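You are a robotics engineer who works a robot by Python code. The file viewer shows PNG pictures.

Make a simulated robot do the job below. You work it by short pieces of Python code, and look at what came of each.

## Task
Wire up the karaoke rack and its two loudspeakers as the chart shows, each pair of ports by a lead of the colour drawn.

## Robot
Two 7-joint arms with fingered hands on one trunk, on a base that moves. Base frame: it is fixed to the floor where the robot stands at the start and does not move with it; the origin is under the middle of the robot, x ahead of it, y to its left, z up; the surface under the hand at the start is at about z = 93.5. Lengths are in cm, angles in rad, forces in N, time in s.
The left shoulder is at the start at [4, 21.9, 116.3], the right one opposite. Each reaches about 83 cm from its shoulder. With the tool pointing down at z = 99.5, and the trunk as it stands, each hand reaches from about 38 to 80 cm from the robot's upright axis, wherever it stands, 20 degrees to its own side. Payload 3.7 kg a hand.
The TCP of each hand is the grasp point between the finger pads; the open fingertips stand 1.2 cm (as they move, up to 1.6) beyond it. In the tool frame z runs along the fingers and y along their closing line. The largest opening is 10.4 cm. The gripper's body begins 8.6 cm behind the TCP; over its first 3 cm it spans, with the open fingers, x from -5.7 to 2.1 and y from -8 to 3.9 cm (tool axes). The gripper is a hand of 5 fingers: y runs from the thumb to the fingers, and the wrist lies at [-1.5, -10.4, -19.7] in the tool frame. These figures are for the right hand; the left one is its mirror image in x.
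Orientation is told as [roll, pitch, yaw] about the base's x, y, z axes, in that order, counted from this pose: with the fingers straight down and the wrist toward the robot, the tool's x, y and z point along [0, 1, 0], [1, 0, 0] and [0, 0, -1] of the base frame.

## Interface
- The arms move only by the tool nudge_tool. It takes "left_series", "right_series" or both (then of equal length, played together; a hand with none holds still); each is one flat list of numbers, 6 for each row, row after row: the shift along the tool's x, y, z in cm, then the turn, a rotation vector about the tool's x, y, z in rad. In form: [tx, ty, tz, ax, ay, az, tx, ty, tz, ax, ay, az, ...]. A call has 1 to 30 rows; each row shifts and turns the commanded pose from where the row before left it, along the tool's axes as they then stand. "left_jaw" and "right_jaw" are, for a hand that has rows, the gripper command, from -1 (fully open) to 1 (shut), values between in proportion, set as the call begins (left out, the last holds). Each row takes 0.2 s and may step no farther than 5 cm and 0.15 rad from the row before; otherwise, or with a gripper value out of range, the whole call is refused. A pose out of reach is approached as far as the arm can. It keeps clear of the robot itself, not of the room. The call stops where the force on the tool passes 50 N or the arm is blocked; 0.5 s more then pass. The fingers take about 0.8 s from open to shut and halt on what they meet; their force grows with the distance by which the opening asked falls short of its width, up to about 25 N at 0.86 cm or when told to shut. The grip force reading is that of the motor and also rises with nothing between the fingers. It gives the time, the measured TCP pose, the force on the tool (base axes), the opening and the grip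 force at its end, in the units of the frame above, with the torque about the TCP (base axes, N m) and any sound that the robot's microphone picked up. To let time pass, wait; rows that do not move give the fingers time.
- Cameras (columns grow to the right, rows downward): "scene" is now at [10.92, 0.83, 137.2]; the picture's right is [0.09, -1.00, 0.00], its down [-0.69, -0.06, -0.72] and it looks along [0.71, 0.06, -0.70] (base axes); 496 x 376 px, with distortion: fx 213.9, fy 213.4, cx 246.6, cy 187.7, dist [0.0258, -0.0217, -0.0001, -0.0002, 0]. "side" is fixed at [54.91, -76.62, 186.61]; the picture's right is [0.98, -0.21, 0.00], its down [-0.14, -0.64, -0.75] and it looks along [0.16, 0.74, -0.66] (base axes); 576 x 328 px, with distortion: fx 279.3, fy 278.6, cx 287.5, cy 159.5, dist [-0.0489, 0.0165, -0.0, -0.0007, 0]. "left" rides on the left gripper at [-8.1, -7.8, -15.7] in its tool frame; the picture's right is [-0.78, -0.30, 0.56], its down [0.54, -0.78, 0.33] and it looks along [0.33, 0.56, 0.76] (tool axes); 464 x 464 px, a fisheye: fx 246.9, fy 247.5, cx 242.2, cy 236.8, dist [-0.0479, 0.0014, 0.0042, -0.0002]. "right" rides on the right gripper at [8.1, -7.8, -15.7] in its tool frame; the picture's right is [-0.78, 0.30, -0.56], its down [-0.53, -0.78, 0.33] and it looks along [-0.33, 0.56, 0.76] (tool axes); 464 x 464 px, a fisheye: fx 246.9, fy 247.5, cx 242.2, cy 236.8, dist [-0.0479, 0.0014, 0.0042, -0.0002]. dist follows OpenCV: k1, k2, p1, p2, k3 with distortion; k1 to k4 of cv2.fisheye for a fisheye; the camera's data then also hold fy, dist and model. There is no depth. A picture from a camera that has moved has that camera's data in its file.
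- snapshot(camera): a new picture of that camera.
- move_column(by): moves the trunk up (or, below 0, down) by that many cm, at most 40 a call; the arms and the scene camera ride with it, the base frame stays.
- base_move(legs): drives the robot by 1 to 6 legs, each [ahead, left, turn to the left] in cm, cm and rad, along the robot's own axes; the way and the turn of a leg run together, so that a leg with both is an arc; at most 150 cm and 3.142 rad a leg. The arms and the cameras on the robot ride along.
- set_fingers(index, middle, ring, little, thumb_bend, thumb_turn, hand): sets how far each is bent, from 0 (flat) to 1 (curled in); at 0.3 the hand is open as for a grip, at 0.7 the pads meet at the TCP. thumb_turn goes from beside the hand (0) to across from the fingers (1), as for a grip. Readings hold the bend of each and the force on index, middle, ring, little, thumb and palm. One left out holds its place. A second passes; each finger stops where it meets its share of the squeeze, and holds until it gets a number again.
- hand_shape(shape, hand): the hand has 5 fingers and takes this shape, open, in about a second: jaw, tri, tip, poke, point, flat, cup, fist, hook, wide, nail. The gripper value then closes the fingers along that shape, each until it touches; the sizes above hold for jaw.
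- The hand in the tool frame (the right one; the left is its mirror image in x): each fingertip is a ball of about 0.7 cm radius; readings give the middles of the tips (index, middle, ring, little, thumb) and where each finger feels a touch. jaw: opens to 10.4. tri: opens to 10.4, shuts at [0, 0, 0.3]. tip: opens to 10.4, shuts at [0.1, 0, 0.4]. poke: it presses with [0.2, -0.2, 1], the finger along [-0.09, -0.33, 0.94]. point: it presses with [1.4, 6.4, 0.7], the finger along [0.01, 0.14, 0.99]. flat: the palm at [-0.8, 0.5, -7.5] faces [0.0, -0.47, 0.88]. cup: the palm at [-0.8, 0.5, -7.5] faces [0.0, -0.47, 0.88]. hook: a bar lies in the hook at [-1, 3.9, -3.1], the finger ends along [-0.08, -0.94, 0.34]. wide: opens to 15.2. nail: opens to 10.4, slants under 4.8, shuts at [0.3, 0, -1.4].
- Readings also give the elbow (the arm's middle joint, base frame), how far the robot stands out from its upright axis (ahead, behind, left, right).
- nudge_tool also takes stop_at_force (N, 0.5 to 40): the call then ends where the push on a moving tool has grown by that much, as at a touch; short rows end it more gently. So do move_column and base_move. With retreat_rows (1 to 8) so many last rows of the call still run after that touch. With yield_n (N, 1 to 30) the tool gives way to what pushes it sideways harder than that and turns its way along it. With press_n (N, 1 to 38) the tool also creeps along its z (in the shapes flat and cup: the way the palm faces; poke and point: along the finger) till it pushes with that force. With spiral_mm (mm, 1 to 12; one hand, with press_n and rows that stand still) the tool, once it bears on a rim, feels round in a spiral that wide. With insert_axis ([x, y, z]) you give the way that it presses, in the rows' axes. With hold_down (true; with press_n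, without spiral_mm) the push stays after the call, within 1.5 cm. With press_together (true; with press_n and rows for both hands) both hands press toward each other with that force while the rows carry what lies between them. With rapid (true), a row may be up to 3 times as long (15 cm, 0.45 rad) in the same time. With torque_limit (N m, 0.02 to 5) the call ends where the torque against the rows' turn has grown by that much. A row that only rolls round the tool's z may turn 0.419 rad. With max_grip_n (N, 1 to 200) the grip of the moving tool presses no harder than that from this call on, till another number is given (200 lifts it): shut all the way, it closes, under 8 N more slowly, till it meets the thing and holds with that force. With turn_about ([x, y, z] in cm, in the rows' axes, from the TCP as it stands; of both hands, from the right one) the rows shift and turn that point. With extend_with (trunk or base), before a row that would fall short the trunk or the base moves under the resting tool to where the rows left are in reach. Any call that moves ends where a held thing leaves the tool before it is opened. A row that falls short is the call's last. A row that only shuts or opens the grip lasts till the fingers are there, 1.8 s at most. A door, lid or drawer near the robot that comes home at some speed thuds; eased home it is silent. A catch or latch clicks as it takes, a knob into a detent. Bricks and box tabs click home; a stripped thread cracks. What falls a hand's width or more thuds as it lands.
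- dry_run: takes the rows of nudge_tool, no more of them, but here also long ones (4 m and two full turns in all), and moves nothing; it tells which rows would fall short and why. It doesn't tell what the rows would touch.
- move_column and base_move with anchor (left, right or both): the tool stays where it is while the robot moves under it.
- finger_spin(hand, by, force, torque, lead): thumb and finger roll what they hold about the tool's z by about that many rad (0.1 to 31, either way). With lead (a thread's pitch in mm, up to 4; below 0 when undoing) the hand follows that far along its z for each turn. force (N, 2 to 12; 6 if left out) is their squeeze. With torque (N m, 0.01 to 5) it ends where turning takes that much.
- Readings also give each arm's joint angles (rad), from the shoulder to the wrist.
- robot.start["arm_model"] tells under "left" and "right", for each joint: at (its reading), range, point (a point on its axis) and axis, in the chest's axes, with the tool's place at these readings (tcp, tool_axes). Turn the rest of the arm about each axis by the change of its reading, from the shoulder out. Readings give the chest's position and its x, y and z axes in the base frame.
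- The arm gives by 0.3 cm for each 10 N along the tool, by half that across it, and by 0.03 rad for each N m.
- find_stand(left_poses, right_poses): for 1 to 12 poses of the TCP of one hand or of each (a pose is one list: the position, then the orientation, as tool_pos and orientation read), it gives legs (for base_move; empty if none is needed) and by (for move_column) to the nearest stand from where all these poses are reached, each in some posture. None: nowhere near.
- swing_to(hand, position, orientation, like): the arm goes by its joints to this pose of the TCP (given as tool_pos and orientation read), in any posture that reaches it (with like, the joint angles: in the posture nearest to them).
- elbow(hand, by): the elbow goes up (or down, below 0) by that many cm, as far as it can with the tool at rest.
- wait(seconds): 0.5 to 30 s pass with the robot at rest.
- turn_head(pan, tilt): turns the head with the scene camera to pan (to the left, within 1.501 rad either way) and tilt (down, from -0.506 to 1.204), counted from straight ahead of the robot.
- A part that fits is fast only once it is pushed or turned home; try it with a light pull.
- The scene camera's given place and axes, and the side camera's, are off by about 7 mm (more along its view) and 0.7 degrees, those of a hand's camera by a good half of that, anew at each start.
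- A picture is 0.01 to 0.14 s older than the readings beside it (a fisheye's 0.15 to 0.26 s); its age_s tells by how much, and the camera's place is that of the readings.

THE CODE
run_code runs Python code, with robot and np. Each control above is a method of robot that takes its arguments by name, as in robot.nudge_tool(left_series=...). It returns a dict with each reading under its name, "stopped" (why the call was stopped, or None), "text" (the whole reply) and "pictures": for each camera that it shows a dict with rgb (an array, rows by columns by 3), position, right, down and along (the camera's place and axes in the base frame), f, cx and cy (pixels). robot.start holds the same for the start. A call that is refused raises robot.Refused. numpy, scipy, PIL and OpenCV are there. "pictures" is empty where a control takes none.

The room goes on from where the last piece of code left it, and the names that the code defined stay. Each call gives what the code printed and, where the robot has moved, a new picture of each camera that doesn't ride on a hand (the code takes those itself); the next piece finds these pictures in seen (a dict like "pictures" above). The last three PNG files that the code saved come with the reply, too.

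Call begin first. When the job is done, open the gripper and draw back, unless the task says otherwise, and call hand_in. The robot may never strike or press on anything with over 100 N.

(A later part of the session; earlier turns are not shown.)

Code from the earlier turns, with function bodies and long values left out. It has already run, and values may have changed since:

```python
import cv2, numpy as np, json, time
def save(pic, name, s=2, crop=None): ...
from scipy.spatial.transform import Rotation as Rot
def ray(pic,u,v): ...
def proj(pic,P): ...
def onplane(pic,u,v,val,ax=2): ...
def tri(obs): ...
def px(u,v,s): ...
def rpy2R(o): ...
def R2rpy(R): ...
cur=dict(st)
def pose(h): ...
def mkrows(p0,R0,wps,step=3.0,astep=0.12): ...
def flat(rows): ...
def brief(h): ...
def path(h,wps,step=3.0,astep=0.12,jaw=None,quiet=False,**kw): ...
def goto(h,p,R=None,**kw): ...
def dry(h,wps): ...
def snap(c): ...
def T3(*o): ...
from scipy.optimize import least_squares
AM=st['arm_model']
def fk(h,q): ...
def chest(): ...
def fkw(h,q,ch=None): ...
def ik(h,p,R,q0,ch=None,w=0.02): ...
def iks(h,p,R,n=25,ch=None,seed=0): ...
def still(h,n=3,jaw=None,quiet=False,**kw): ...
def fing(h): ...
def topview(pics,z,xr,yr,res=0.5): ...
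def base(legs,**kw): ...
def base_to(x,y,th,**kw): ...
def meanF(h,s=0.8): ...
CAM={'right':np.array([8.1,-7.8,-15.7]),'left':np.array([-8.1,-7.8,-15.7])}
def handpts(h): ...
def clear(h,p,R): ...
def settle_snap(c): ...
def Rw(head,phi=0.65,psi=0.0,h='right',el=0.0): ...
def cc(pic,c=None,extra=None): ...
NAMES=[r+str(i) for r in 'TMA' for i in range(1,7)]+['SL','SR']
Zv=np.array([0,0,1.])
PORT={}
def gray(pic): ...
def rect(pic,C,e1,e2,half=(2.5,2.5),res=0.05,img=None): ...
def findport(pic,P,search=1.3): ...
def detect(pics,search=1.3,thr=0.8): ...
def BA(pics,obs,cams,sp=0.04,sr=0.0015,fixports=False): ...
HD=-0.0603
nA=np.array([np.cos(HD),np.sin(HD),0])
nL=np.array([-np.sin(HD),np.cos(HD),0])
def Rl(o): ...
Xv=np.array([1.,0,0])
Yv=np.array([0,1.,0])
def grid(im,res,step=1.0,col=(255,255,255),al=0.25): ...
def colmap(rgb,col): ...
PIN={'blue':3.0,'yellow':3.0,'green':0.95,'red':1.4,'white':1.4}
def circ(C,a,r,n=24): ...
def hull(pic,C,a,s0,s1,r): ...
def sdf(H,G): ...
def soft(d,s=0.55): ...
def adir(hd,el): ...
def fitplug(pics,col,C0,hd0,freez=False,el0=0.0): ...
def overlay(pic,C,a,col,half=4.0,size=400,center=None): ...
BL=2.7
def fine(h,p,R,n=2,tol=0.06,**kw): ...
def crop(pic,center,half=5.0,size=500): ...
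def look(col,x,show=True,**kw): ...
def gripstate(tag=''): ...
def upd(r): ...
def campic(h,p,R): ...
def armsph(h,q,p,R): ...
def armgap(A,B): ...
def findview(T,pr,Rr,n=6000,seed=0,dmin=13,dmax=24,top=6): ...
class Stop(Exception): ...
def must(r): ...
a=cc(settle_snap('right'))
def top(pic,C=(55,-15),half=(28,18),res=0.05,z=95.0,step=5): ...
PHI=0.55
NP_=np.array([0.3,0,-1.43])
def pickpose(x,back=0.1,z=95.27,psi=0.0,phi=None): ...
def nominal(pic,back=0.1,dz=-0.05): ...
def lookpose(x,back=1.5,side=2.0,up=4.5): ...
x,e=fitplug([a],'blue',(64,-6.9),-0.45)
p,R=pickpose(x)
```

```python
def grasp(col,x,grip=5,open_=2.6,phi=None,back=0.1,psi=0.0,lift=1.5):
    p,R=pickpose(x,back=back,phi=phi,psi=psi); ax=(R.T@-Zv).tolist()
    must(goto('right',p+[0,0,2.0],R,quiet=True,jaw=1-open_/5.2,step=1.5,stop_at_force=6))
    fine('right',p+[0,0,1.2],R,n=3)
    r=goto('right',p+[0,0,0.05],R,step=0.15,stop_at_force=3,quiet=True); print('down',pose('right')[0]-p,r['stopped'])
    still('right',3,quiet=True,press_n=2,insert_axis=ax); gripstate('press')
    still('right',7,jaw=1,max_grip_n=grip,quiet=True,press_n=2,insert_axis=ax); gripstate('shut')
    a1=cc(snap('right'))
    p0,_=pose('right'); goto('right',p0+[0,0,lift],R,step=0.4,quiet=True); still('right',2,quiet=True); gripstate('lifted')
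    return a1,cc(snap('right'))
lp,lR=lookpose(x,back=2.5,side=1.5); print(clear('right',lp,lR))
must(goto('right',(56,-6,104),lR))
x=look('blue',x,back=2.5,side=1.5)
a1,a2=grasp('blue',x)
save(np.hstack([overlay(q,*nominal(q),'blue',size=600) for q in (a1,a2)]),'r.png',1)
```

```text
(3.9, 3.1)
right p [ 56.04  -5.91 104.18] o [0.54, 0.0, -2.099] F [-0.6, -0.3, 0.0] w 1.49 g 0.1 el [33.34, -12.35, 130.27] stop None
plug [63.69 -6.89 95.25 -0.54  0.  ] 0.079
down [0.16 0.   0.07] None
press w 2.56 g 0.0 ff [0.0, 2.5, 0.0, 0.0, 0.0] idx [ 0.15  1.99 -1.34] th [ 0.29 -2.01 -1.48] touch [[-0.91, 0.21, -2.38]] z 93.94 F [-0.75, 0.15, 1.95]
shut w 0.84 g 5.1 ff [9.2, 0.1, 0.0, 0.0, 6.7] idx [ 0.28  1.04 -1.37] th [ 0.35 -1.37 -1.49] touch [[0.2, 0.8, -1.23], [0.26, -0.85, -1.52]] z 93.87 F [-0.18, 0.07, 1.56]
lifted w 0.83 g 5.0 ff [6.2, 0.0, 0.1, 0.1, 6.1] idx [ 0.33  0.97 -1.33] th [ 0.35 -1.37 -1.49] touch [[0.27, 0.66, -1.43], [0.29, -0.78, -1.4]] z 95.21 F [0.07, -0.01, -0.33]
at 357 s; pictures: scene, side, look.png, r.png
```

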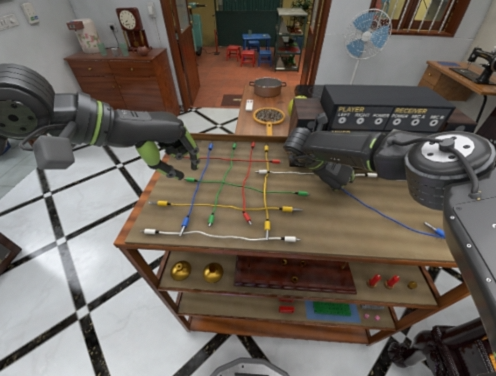

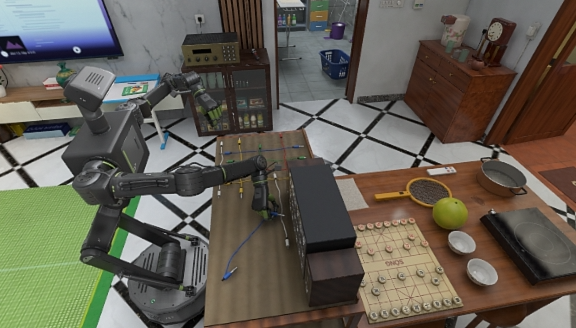

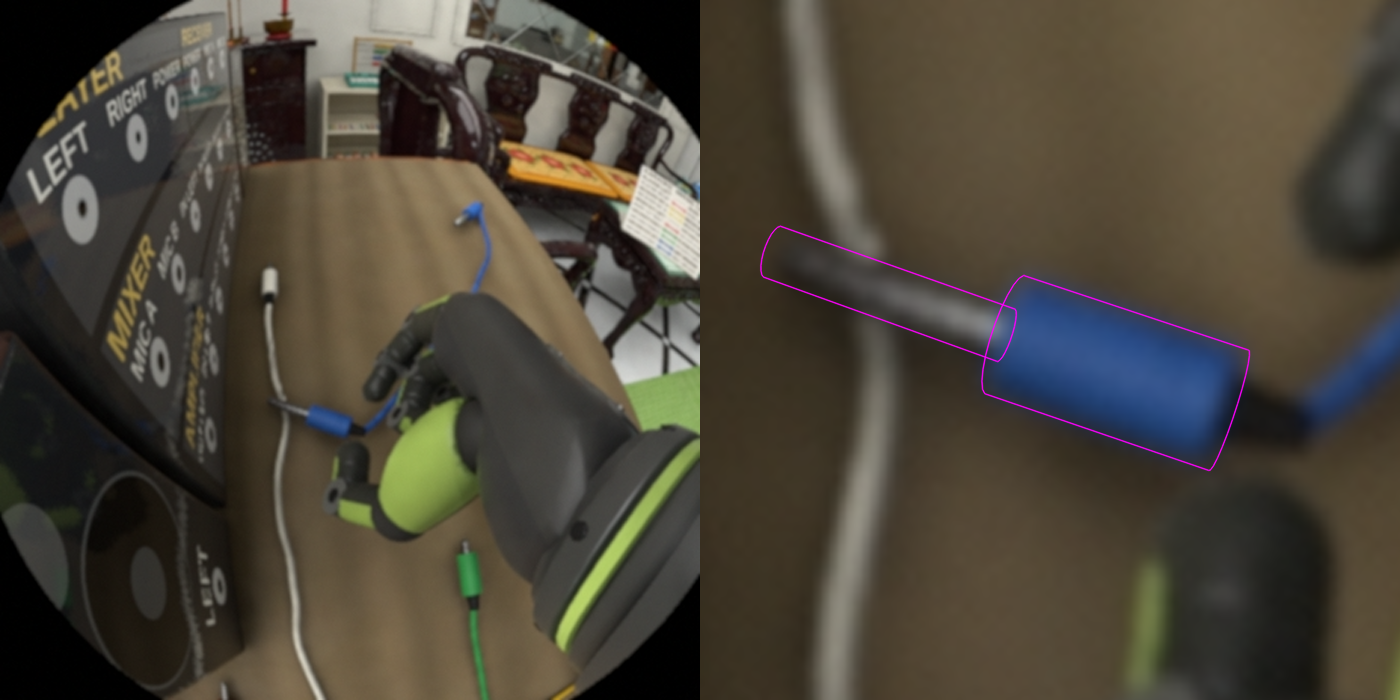

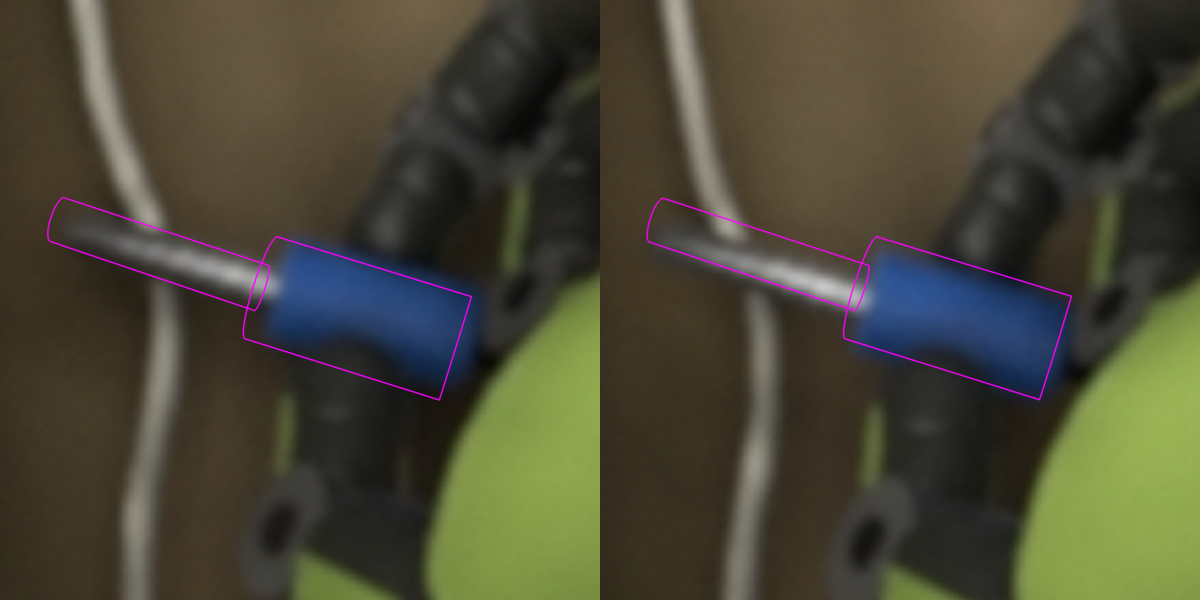

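```python
p0,R=pose('right')
must(goto('right',(57,-9,p0[2]+0.3),Rw(HD,PHI),step=1.0,astep=0.08))
ims=[cc(settle_snap('right'))]; gripstate('start')
upd(robot.wait(seconds=20)); gripstate('20s'); ims.append(cc(snap('right')))
for g in (8,12):
    r=still('right',4,jaw=1,max_grip_n=g,quiet=True); upd(robot.wait(seconds=4)); gripstate(str(g)); ims.append(cc(snap('right')))
save(np.hstack([overlay(q,*nominal(q),'blue',size=480) for q in ims]),'r.png',1)
```

```text
right p [56.82 -9.11 95.54] o [0.551, 0.003, -1.631] F [-0.3, 0.0, 0.1] w 0.83 g 4.9 el [30.95, -19.36, 126.33] stop None
start w 0.83 g 4.6 ff [6.1, 0.0, 0.1, 0.0, 6.2] idx [ 0.33  0.97 -1.33] th [ 0.35 -1.37 -1.49] touch [[0.28, 0.55, -1.39], [0.34, -0.81, -1.54]] z 95.41 F [-0.33, 0.26, -0.06]
20s w 0.75 g 4.7 ff [5.6, 0.1, 0.1, 0.1, 5.7] idx [ 0.39  0.95 -1.22] th [ 0.35 -1.37 -1.49] touch [[0.27, 0.52, -1.45], [0.3, -0.71, -1.41]] z 95.42 F [-0.01, 0.09, -0.11]
8 w 0.75 g 7.7 ff [8.0, 0.1, 0.1, 0.0, 7.9] idx [ 0.31  1.02 -1.29] th [ 0.27 -1.32 -1.53] touch [[0.28, 0.58, -1.48], [0.3, -0.86, -1.4]] z 95.42 F [0.14, 0.13, -0.08]
12 w 0.76 g 11.8 ff [10.9, 0.1, 0.0, 0.1, 10.7] idx [ 0.26  1.06 -1.39] th [ 0.27 -1.32 -1.53] touch [[0.34, 0.65, -1.42], [0.3, -0.85, -1.44]] z 95.42 F [-0.05, -0.06, -0.27]
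at 389 s; pictures: scene, side, r.png
```

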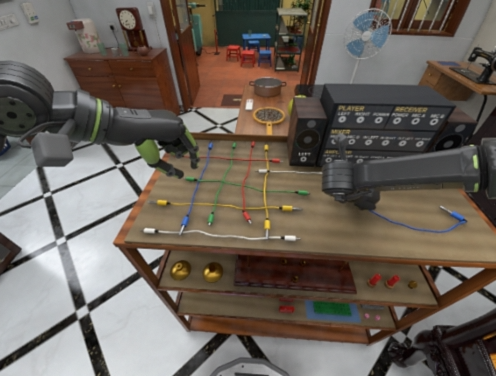

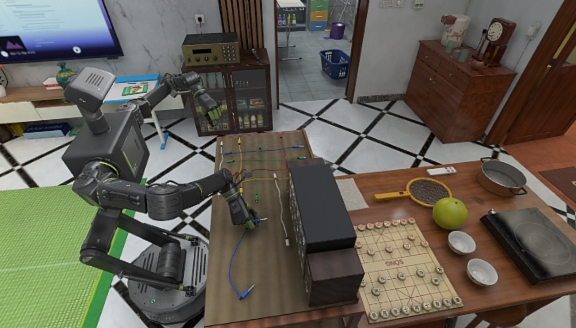

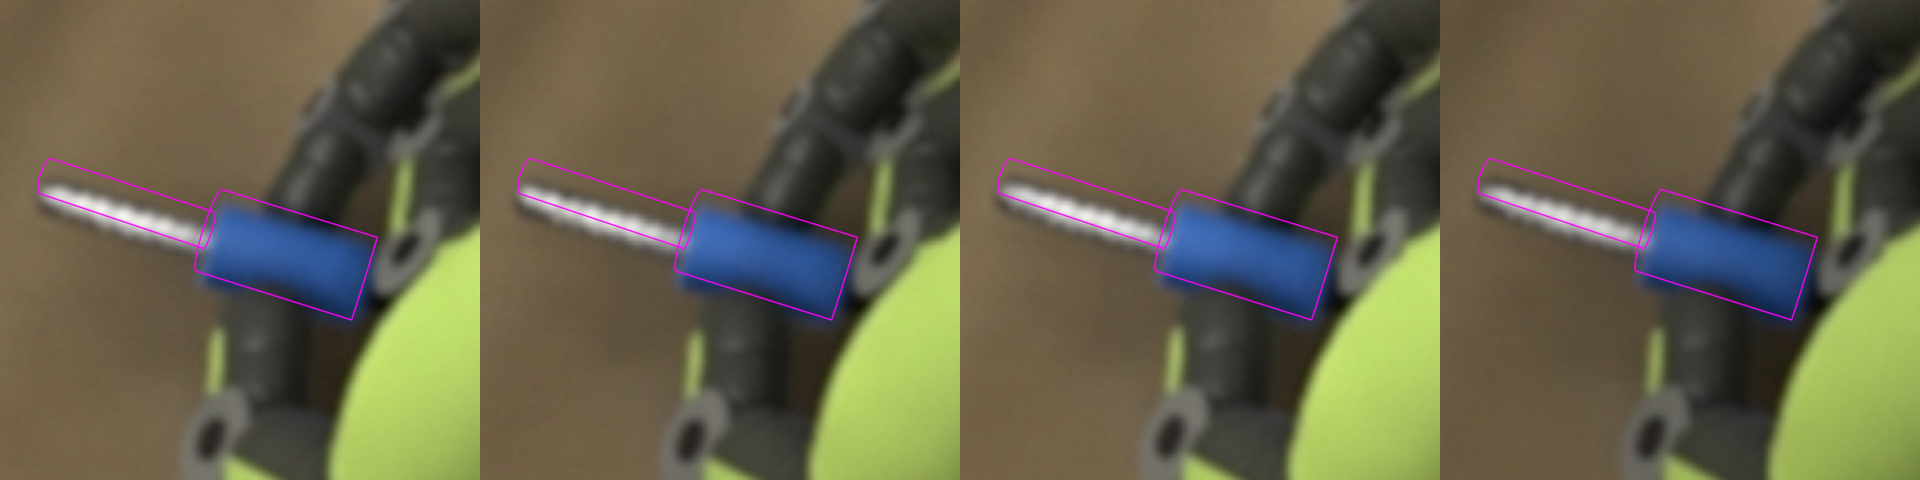

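```python
still('right',3,jaw=1,max_grip_n=9,quiet=True)
def prepose(port,col,gap=1.0,psi=0.0):
    R=Rw(HD,PHI,psi); return PORT[port]-nA*(gap+PIN[col]+BL/2+0.1)-R@NP_,R
def findview(T,pr,Rr,n=12000,seed=0,dmin=16,dmax=40,top=5,elr=(0.0,0.45),azr=(-0.1,0.6)):
    rg=np.random.default_rng(seed); qr,_=ik('right',pr,Rr,np.array(cur['right_joint angles'])); SR=armsph('right',qr,pr,Rr); c=[]
    sh=chest()[0]+chest()[1]@np.array([3.87,21.86,0])
    for i in range(n):
        d=rg.uniform(dmin,dmax); az=HD+np.pi/2+rg.uniform(*azr); el=rg.uniform(*elr)
        cp=T+d*adir(az,el); o=np.array([rg.uniform(-0.7,0.7),rg.uniform(-1.2,0.3),rg.uniform(-2.3,-0.2)]); R=rpy2R(o); p=cp-R@CAM['left']
        w=p+R@np.array([1.5,-10.4,-19.7])
        if np.linalg.norm(w-sh)>58.5: continue
        cq=campic('left',p,R); uv=proj(cq,T)
        if np.hypot(*(uv-[242,237]))>185 or not(uv[0]>295 or uv[1]<165) or uv[0]>420 or uv[1]<50: continue
        cl=clear('left',p,R)
        if cl[0]<5 or cl[1]<4: continue
        c.append((d+10*abs(el)+10*abs(az-HD-np.pi/2),p,o,uv,cp))
    c.sort(key=lambda k:k[0]); out=[]; lo,hi=np.array(AM['left']['range']).T
    for s,p,o,uv,cp in c[:150]:
        q,e=ik('left',p,rpy2R(o),np.array(cur['left_joint angles']))
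        if e>0.05 or np.min(np.minimum(q-lo,hi-q))<0.15: continue
        SL=armsph('left',q,p,rpy2R(o)); g=armgap(SR,SL); low=min(z-r for (x_,y_,z),r in zip(SL[0][:9],SL[1][:9]))
        if g<4 or low<99: continue
        out.append((round(s,1),p,o,uv,round(g,1),cp))
        if len(out)>=top: break
    return out
pr,Rr=prepose('SL','blue'); print(pr,clear('right',pr+nA*4,Rr))
V=findview(PORT['SL']-nA*2,pr,Rr)
for v in V: print(v)
```

```text
[66.11  2.53 96.53] (-0.4, 1.3)
(34.4, array([ 74.87,  16.44, 101.24]), array([ 0.46, -0.6 , -1.36]), array([335.32, 160.38]), np.float64(5.7), array([ 58.39,  25.6 , 105.43]))
(36.0, array([ 72.42,  15.32, 102.38]), array([ 0.63, -0.54, -1.68]), array([309.24, 190.39]), np.float64(5.5), array([ 57.94,  27.79, 105.16]))
(36.5, array([ 71.48,  15.38, 101.61]), array([ 0.36, -0.73, -1.43]), array([322.48, 208.16]), np.float64(6.5), array([ 56.5 ,  27.03, 105.21]))
(36.7, array([ 75.95,  22.13, 101.24]), array([ 0.69, -0.31, -1.42]), array([292.31,  93.89]), np.float64(8.6), array([ 58.43,  29.08, 105.41]))
(36.7, array([ 73.61,  21.73, 103.99]), array([ 0.65, -0.88, -1.31]), array([390.53, 161.12]), np.float64(9.0), array([ 55.42,  28.09, 102.79]))
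at 390 s; pictures: scene, side
```

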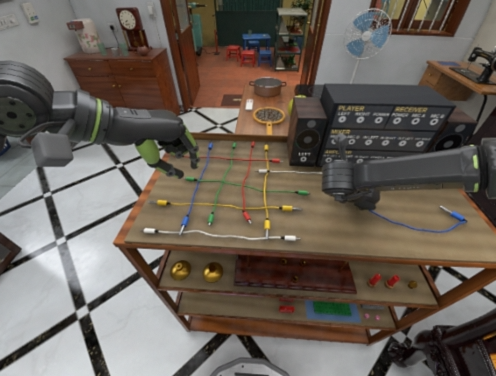

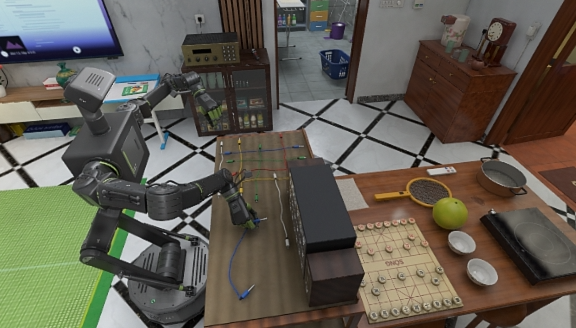

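```python
def handpts(h):
    P=[[0.3,0,-0.65],[0.3,3,-0.65],[0.3,-3.5,-0.65],[1.1,3,-1.4],[1.1,-3.5,-1.4],[1.1,0,-1.4],[1.5,4.5,-3],[1.5,-5.5,-4],[-5.0,2.5,-3.7],[-5.0,-1.2,-4.5],[-5.8,3,-8],[2.4,3,-8],[-5.8,-8,-11],[2.4,-8,-11]]
    if h=='left': P+=[[0,3,1.1],[0,-3.5,1.1]]
    for c,r in (([-1.5,-10.4,-19.7],5.0),([8.66,-8.75,-17.0],2.5),([-1.5,-6,-14],4.5)):
        for d in np.vstack([np.eye(3),-np.eye(3),[[.85,0,.52]]]): P.append(np.array(c)+r*d)
    P=np.array(P,float)
    if h=='left': P[:,0]*=-1
    return P
def clear(h,p,R):
    W=np.array(p)+handpts(h)@R.T; s=W@nA; l=W@nL
    d1=np.maximum.reduce([70.77-s,W[:,2]-116.6,l-1.8,-30.3-l]); d2=np.maximum.reduce([70.8-s,W[:,2]-112.0,l-10.8,-39.3-l])
    return round(float(np.minimum(d1,d2).min()),1),round(float(np.maximum(W[:,2]-94.45,37-W[:,0]).min()),1)
pr,Rr=prepose('SL','blue',1.5)
p0,R=pose('right')
must(path('right',[(p0+[0,0,2],Rr),(pr-nA*3,Rr),(pr,Rr)],step=1.2)); fine('right',pr,Rr)
v=V[2]; print(clear('left',v[1],rpy2R(v[2])))
dry('left',[((62,24,110),v[2]),(v[1],v[2])])
must(path('left',[((62,24,110),rpy2R(v[2])),(v[1],rpy2R(v[2]))],step=2.0))
l=cc(settle_snap('left')); a=cc(snap('right')); gripstate()
C,ax=nominal(a)
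save(np.hstack([overlay(q,C,ax,'blue',size=900,half=5,center=C+ax*2) for q in (a,l)]),'r.png',1); save(np.hstack([a['rgb'],l['rgb']]),'l.png',2)
```

```text
right p [65.48  2.77 96.76] o [0.548, -0.001, -1.625] F [0.6, 0.3, -0.4] w 0.73 g 9.0 el [36.64, -7.07, 123.82] stop None
(6.1, 4.1)
every row is in reach
left fingertips at the last pose, as now bent (base frame): [[71.9, 14.0, 102.1], [70.2, 18.5, 104.7], [71.3, 19.8, 105.5], [71.9, 20.7, 106.2], [71.5, 16.3, 100.2]]
left p [ 71.59  15.29 101.35] o [0.361, -0.726, -1.423] F [0.0, 0.2, -0.1] w 1.52 g 0.0 el [35.89, 46.35, 107.44] stop None
 w 0.73 g 8.9 ff [9.6, 0.0, 0.0, 0.1, 9.5] idx [ 0.3   1.01 -1.37] th [ 0.27 -1.32 -1.53] touch [[0.31, 0.57, -1.41], [0.34, -0.76, -1.5]] z 96.45 F [-0.06, -0.14, 0.2]
at 400 s; pictures: scene, side, r.png, l.png
```

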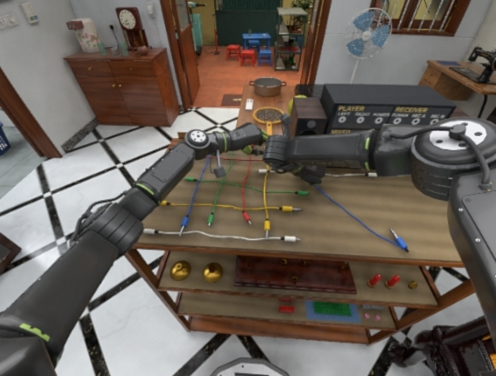

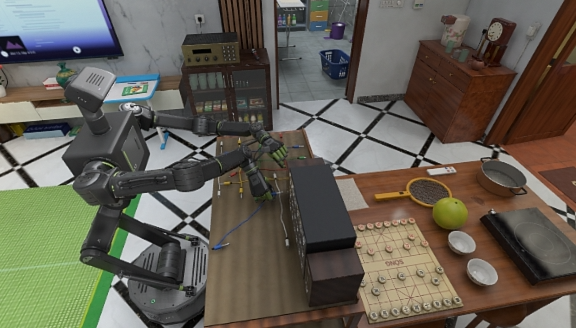

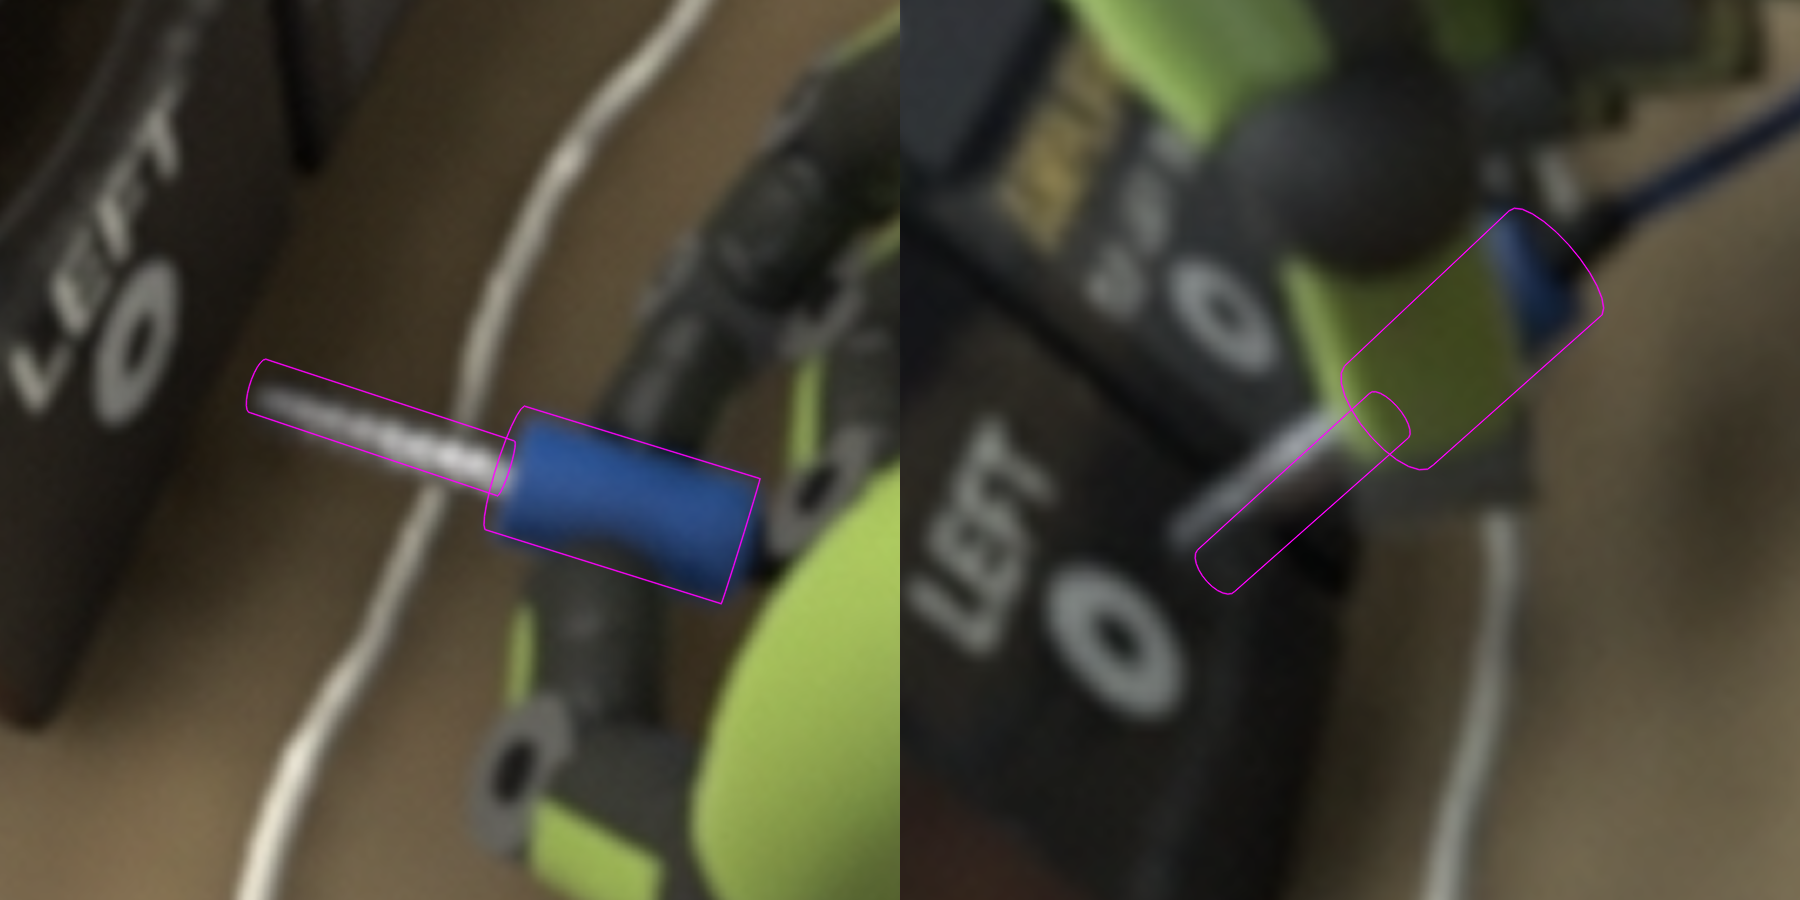

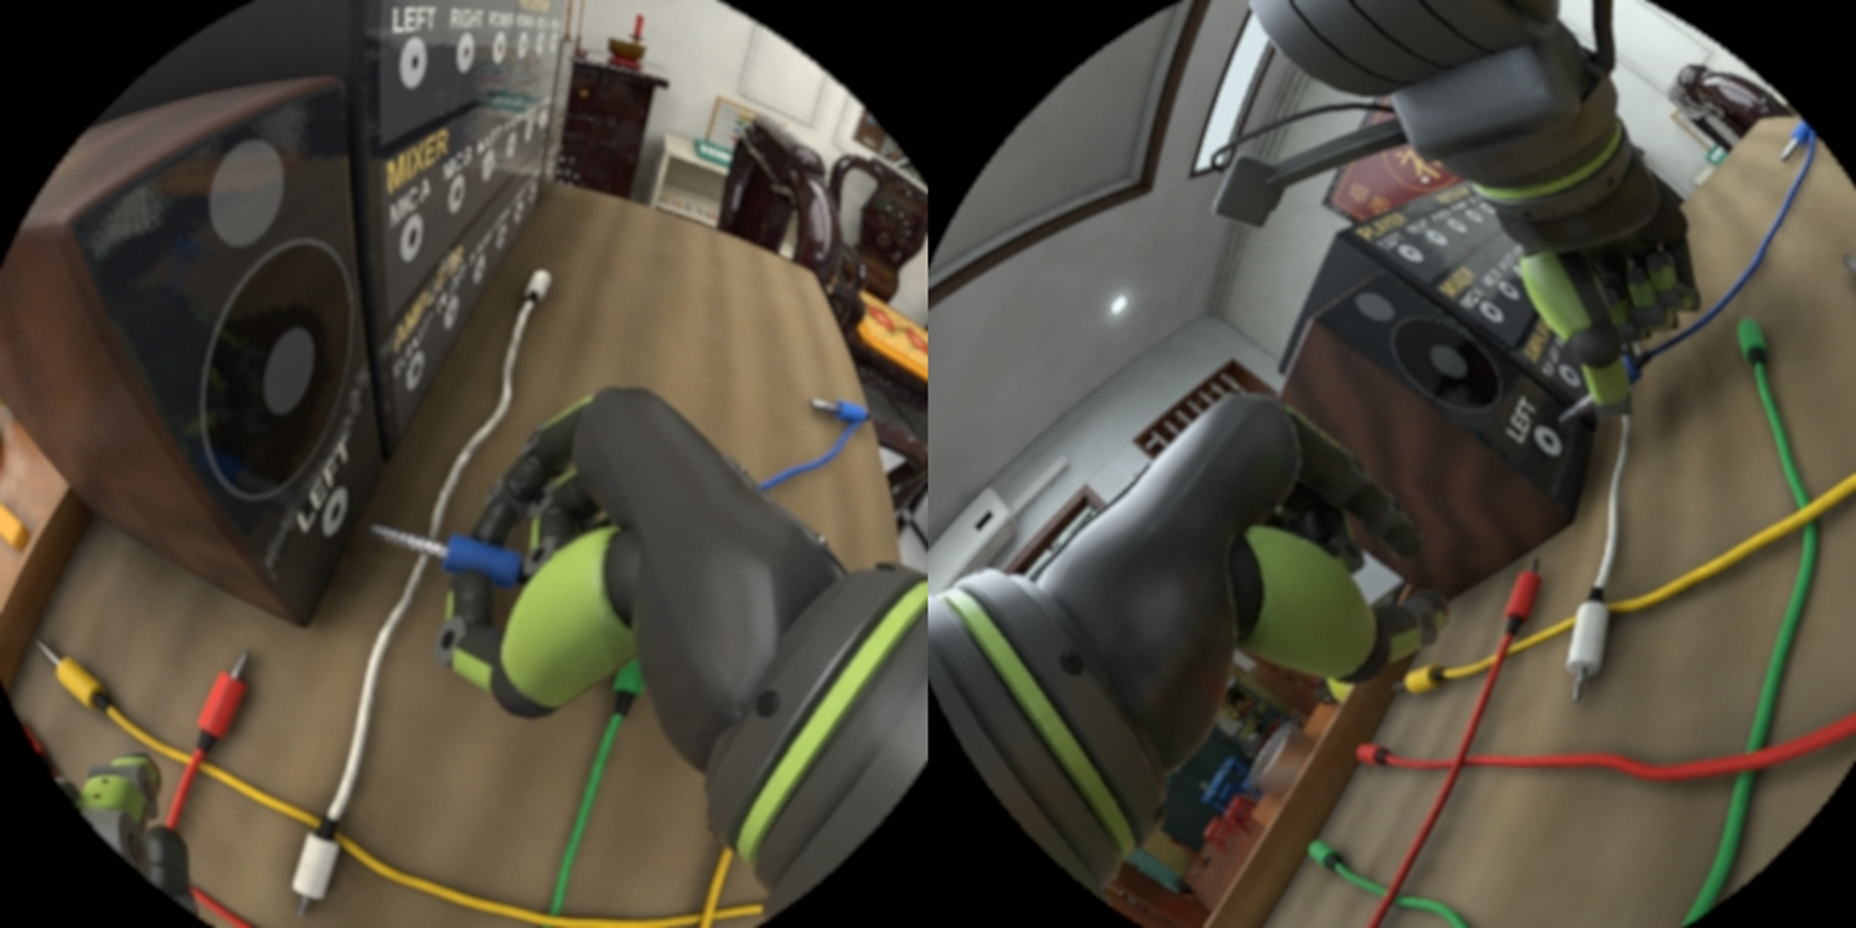

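```python
def pnp(pic,thr=0.8,show=True):
    q=cc(pic) if 'corrected' not in pic else pic
    ob=[(PORT[n],f[0]) for n in NAMES for f in [findport(q,PORT[n],0.45)] if f and f[1]>thr]
    if not ob: print('no ports'); return q
    P=np.array([o[0] for o in ob]); U=np.array([o[1] for o in ob])
    z=dict(q); 
    f=lambda e: np.r_[((proj(cc(z,e),P)-U)/0.12).ravel(),e/np.array([.05]*3+[.0015]*3)]
    s=least_squares(f,np.zeros(6),loss='soft_l1',f_scale=2,x_scale=[.05]*3+[.0015]*3)
    if show: print('pnp',len(ob),np.round(s.x*[1,1,1,100,100,100],2),round(0.12*np.sqrt(np.mean(s.fun[:-6]**2)),2))
    return cc(z,s.x)
def snapc(c,w=0.4):
    if w: upd(robot.wait(seconds=max(w,0.5)))
    return pnp(snap(c),show=False)
def axview(pic,C,a,half=(4.5,1.5),res=0.01,marks=()):
    d=C-pic['position']; d/=np.linalg.norm(d); t=np.cross(a,d); t/=np.linalg.norm(t)
    if (pic['cam']=='left' and t[2]<0) or (pic['cam']!='left' and t@np.cross(Zv,a)<0): t=-t
    im=rect(pic,C,a,-t,half,res); im=(255*(im/255.)**0.65).astype(np.uint8); h,w=im.shape[:2]; o=im.copy()
    for k in np.arange(-20,21)*0.5:
        x=int(round(w//2+k/res)); y=int(round(h//2+k/res))
        if 0<=x<w: o[:,x]=(255,255,0) if k==0 else 255
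        if 0<=y<h: o[y,:]=(255,0,255) if k==0 else 255
    return (im*0.6+o*0.4).astype(np.uint8),t
off=-0.15*nL-0.15*Zv
pr,Rr=prepose('SL','blue',0.5); pr=pr+off
goto('right',pr,Rr,step=0.3); still('right',2,quiet=True); fine('right',pr,Rr,n=3,tol=0.05); brief('right'); print(pr)
a=snapc('right'); l=snapc('left',0)
v1,t1=axview(a,PORT['SL']-nA*2.5,nA); v2,t2=axview(l,PORT['SL']-nA*2.5,nA); print(t1,t2)
save(np.vstack([v1,v2]),'r.png',2)
```

```text
right p [66.57  2.29 96.39] o [0.552, -0.003, -1.626] F [-0.1, -0.6, 0.0] w 0.73 g 9.0 el [36.27, -6.41, 123.5] stop None
right p [66.69  2.33 96.59] o [0.547, -0.004, -1.627] F [-0.3, 0.4, 0.3] w 0.73 g 8.5 el [36.48, -6.55, 123.23] stop None
[66.6   2.35 96.38]
[ 0.05  0.91 -0.42] [-0.02 -0.3   0.95]
at 405 s; pictures: scene, side, r.png
```

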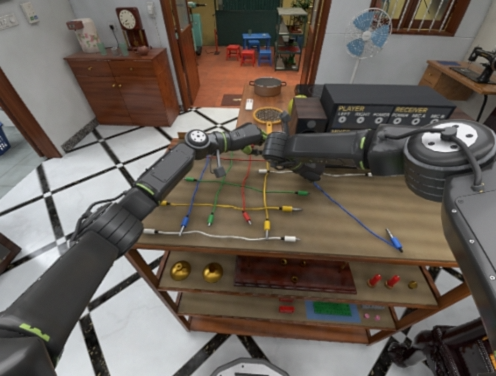

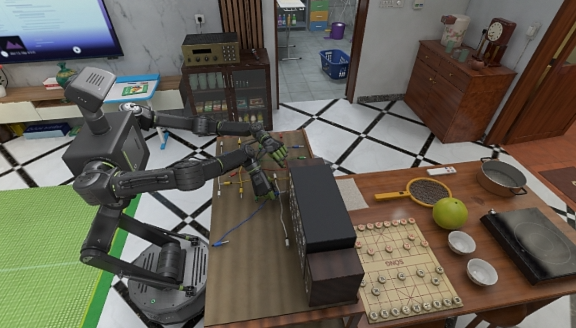

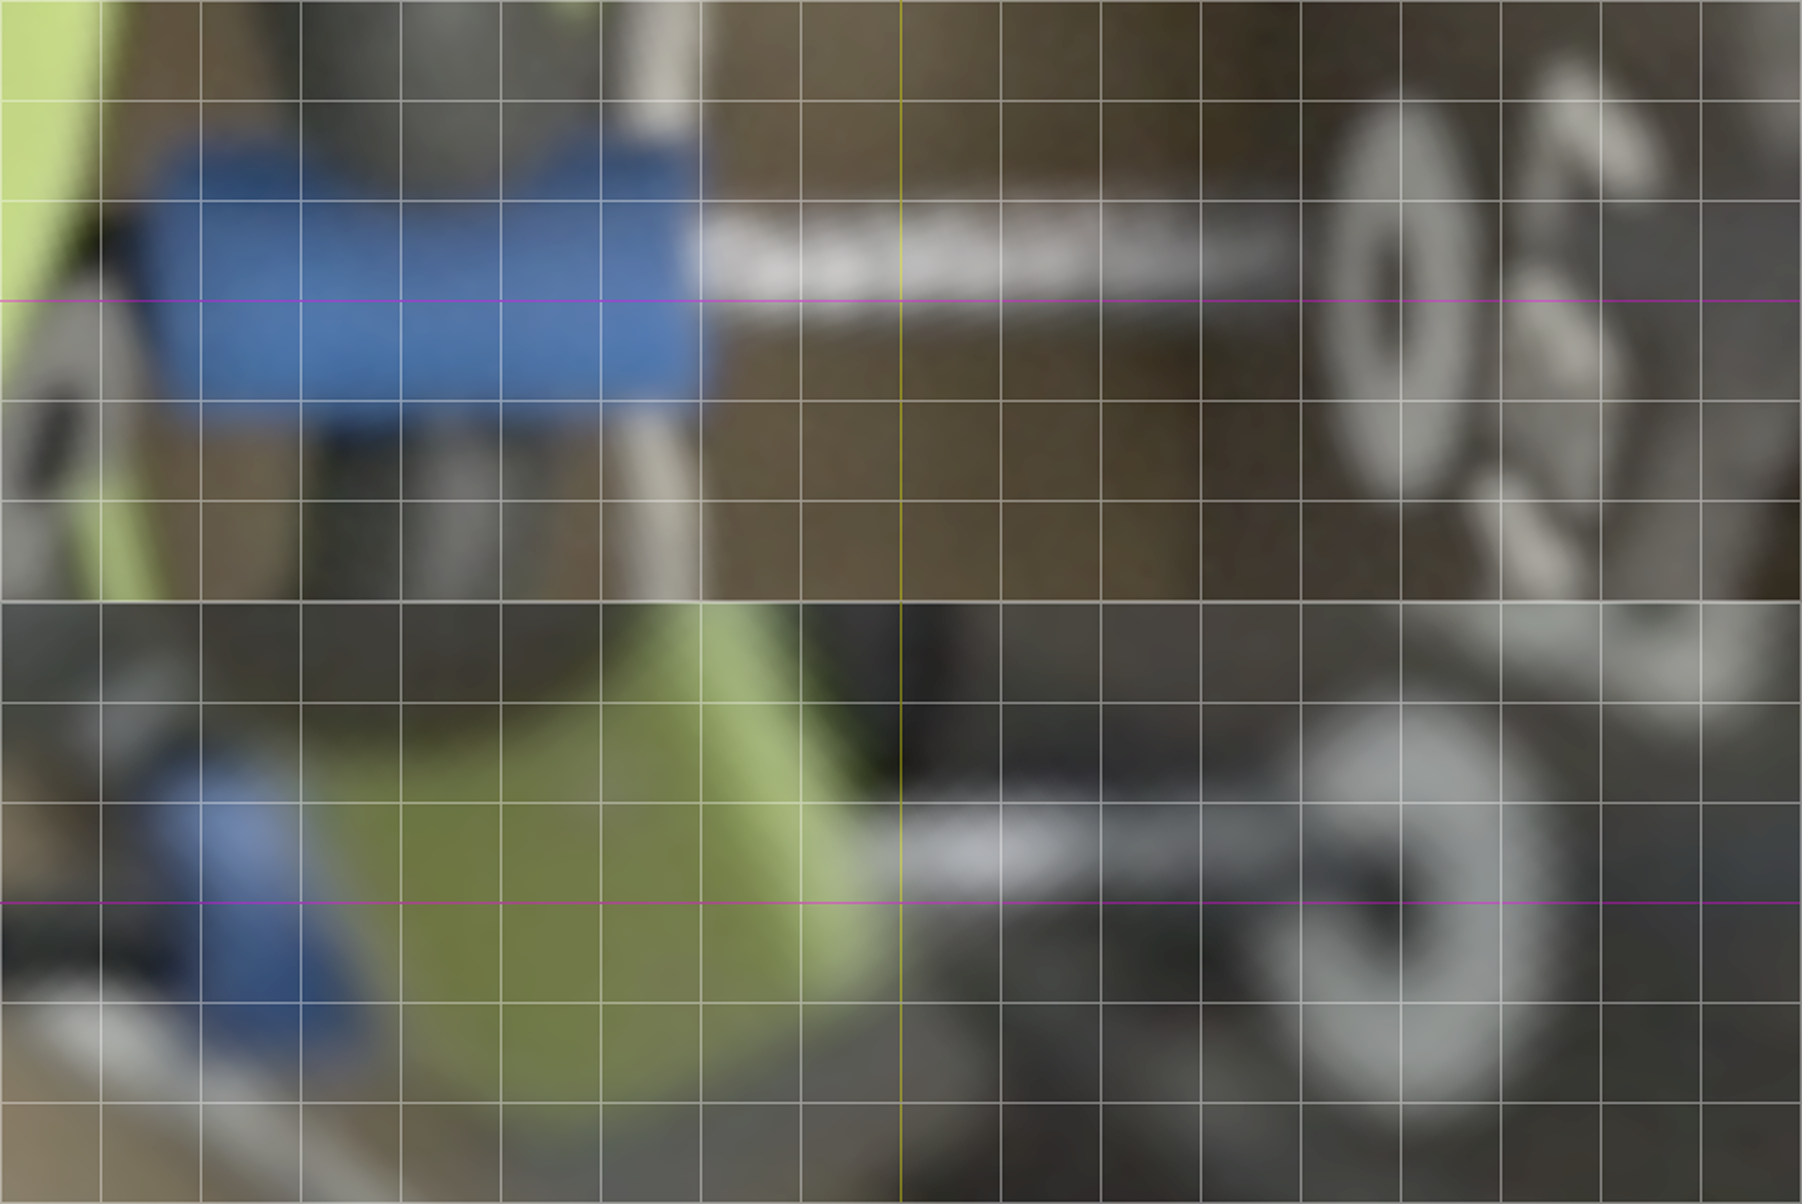

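```python
def dmove(h,d=(0,0,0),rv=(0,0,0),about=None,n=1,tail=2,**kw):
    p,R=pose(h); t=R.T@np.array(d,float)/n; a=R.T@np.array(rv,float)/n
    if about is not None: kw['turn_about']=(R.T@(np.array(about)-p)).tolist()
    rows=[list(t)+list(a)]*n+[[0]*6]*tail
    return upd(robot.nudge_tool(**{h+'_series':flat(rows)},**kw))
def rd(tag=''):
    p,R=pose('right'); d=p-PORT[CURP]; print(tag,'s,l,z',np.array([d@nA,d@nL,d[2]]),'rot',np.round(Rot.from_matrix(R@Rw(HD,PHI).T).as_rotvec(),3).tolist(),'F',cur.get('right_mean force'),cur['stopped'])
CURP='SL'; rd('now')
tip=PORT['SL']-nA*0.6+0.32*nL+0.33*Zv
dmove('right',rv=0.06*nL-0.035*Zv,about=tip,n=2); rd('rot'); upd(robot.wait(seconds=0.5)); rd('w')
dmove('right',d=-0.32*nL-0.33*Zv,n=2); rd('shift'); upd(robot.wait(seconds=0.5)); rd('w'); upd(robot.wait(seconds=1)); rd('w')
def twoview(port,c=2.5,half=(4.5,1.5),name='r.png'):
    a=snapc('right'); l=snapc('left',0); C=PORT[port]-nA*c
    v1,t1=axview(a,C,nA,half); v2,t2=axview(l,C,nA,half)
    M=np.array([[t1@nL,t1[2]],[t2@nL,t2[2]]]); print('M',M.round(2).tolist())
    save(np.vstack([v1,v2]),name,1.6); return a,l,M
a,l,M=twoview('SL')
```

```text
now s,l,z [-4.38 -0.15 -1.34] rot [-0.004, 0.003, 0.005] F [-0.18, -0.14, -0.46] None
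rot s,l,z [-4.55  0.18 -1.25] rot [0.005, 0.06, -0.03] F [0.19, 0.19, -0.08] None
w s,l,z [-4.55  0.16 -1.25] rot [0.004, 0.058, -0.03] F [-0.13, -0.01, 0.42] None
shift s,l,z [-4.56 -0.24 -1.71] rot [0.004, 0.058, -0.03] F [-0.23, 0.17, 0.02] None
w s,l,z [-4.56 -0.22 -1.69] rot [0.004, 0.058, -0.03] F [-0.27, 0.2, 0.36] None
w s,l,z [-4.55 -0.21 -1.68] rot [0.004, 0.058, -0.03] F [0.24, -0.05, -0.13] None
M [[0.91, -0.41], [-0.3, 0.95]]
at 409 s; pictures: scene, side, r.png
```

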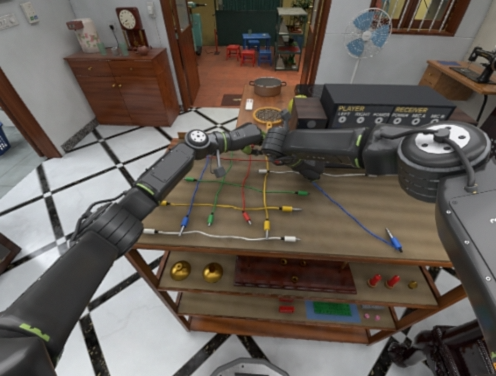

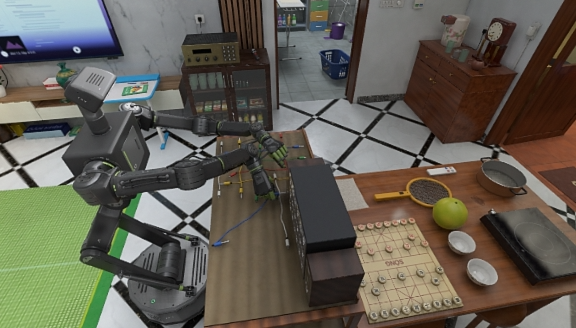

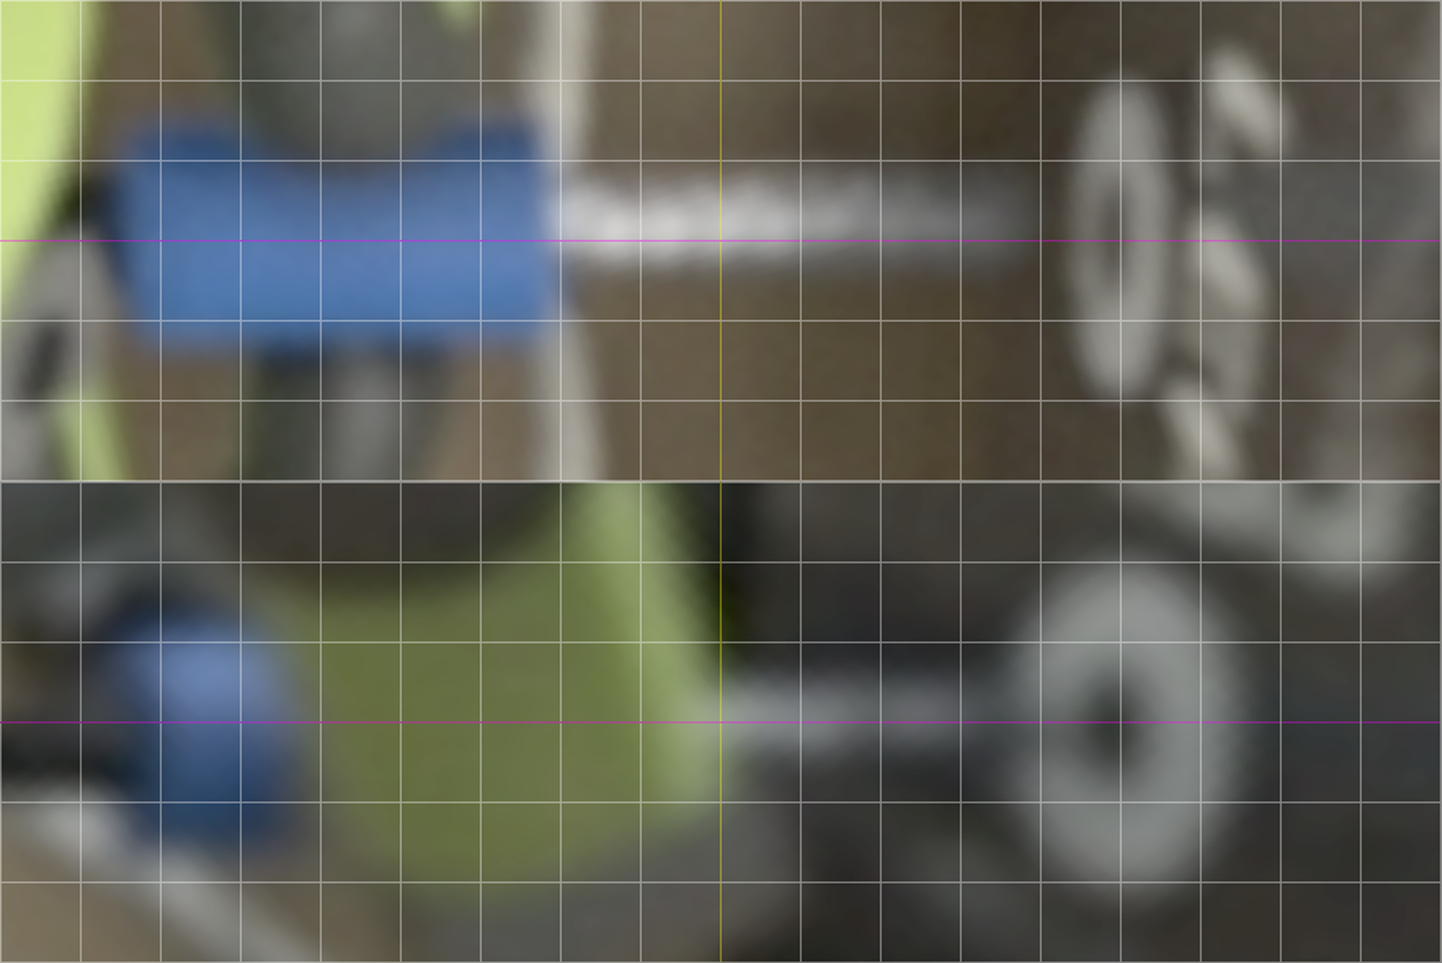

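```python
dmove('right',d=-0.08*nL+0.3*nA,n=2); rd('in')
for i in range(12):
    r=dmove('right',d=0.3*nA,n=3,tail=2,stop_at_force=4); rd(str(i))
    extra=[ln for ln in r['text'].split('\n') if 'sound' in ln or 'click' in ln]; 
    if extra: print(extra)
    if r['stopped'] or np.linalg.norm(r['right_mean force'])>4: break
gripstate()
a,l,M=twoview('SL')
```

```text
in s,l,z [-4.12 -0.33 -1.51] rot [0.004, 0.058, -0.03] F [-0.1, -0.42, -0.18] None
0 s,l,z [-3.85 -0.3  -1.53] rot [0.004, 0.058, -0.03] F [0.07, 0.1, -0.3] None
1 s,l,z [-3.7  -0.47 -1.63] rot [0.004, 0.058, -0.03] F [0.08, 0.21, -0.41] None
2 s,l,z [-3.28 -0.45 -1.57] rot [0.004, 0.058, -0.03] F [-0.36, -0.18, -0.31] None
3 s,l,z [-3.04 -0.32 -1.58] rot [0.004, 0.058, -0.03] F [-0.01, 0.23, 0.11] None
4 s,l,z [-2.99 -0.32 -1.54] rot [0.004, 0.058, -0.03] F [-0.01, 0.23, 0.11] stopped in row 4 (right hand): the force on the tool changed by as much as was asked; the commanded pose now lies on the row's line, as far along as the tool got
 w 0.75 g 8.7 ff [9.7, 0.0, 0.1, 0.1, 10.3] idx [ 0.3   1.01 -1.37] th [ 0.31 -1.33 -1.45] touch [[0.28, 0.57, -1.38], [0.37, -0.85, -1.53]] z 96.37 F [-0.01, 0.23, 0.11]
no ports
M [[0.91, -0.4], [-0.3, 0.95]]
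at 417 s; pictures: scene, side, r.png
```

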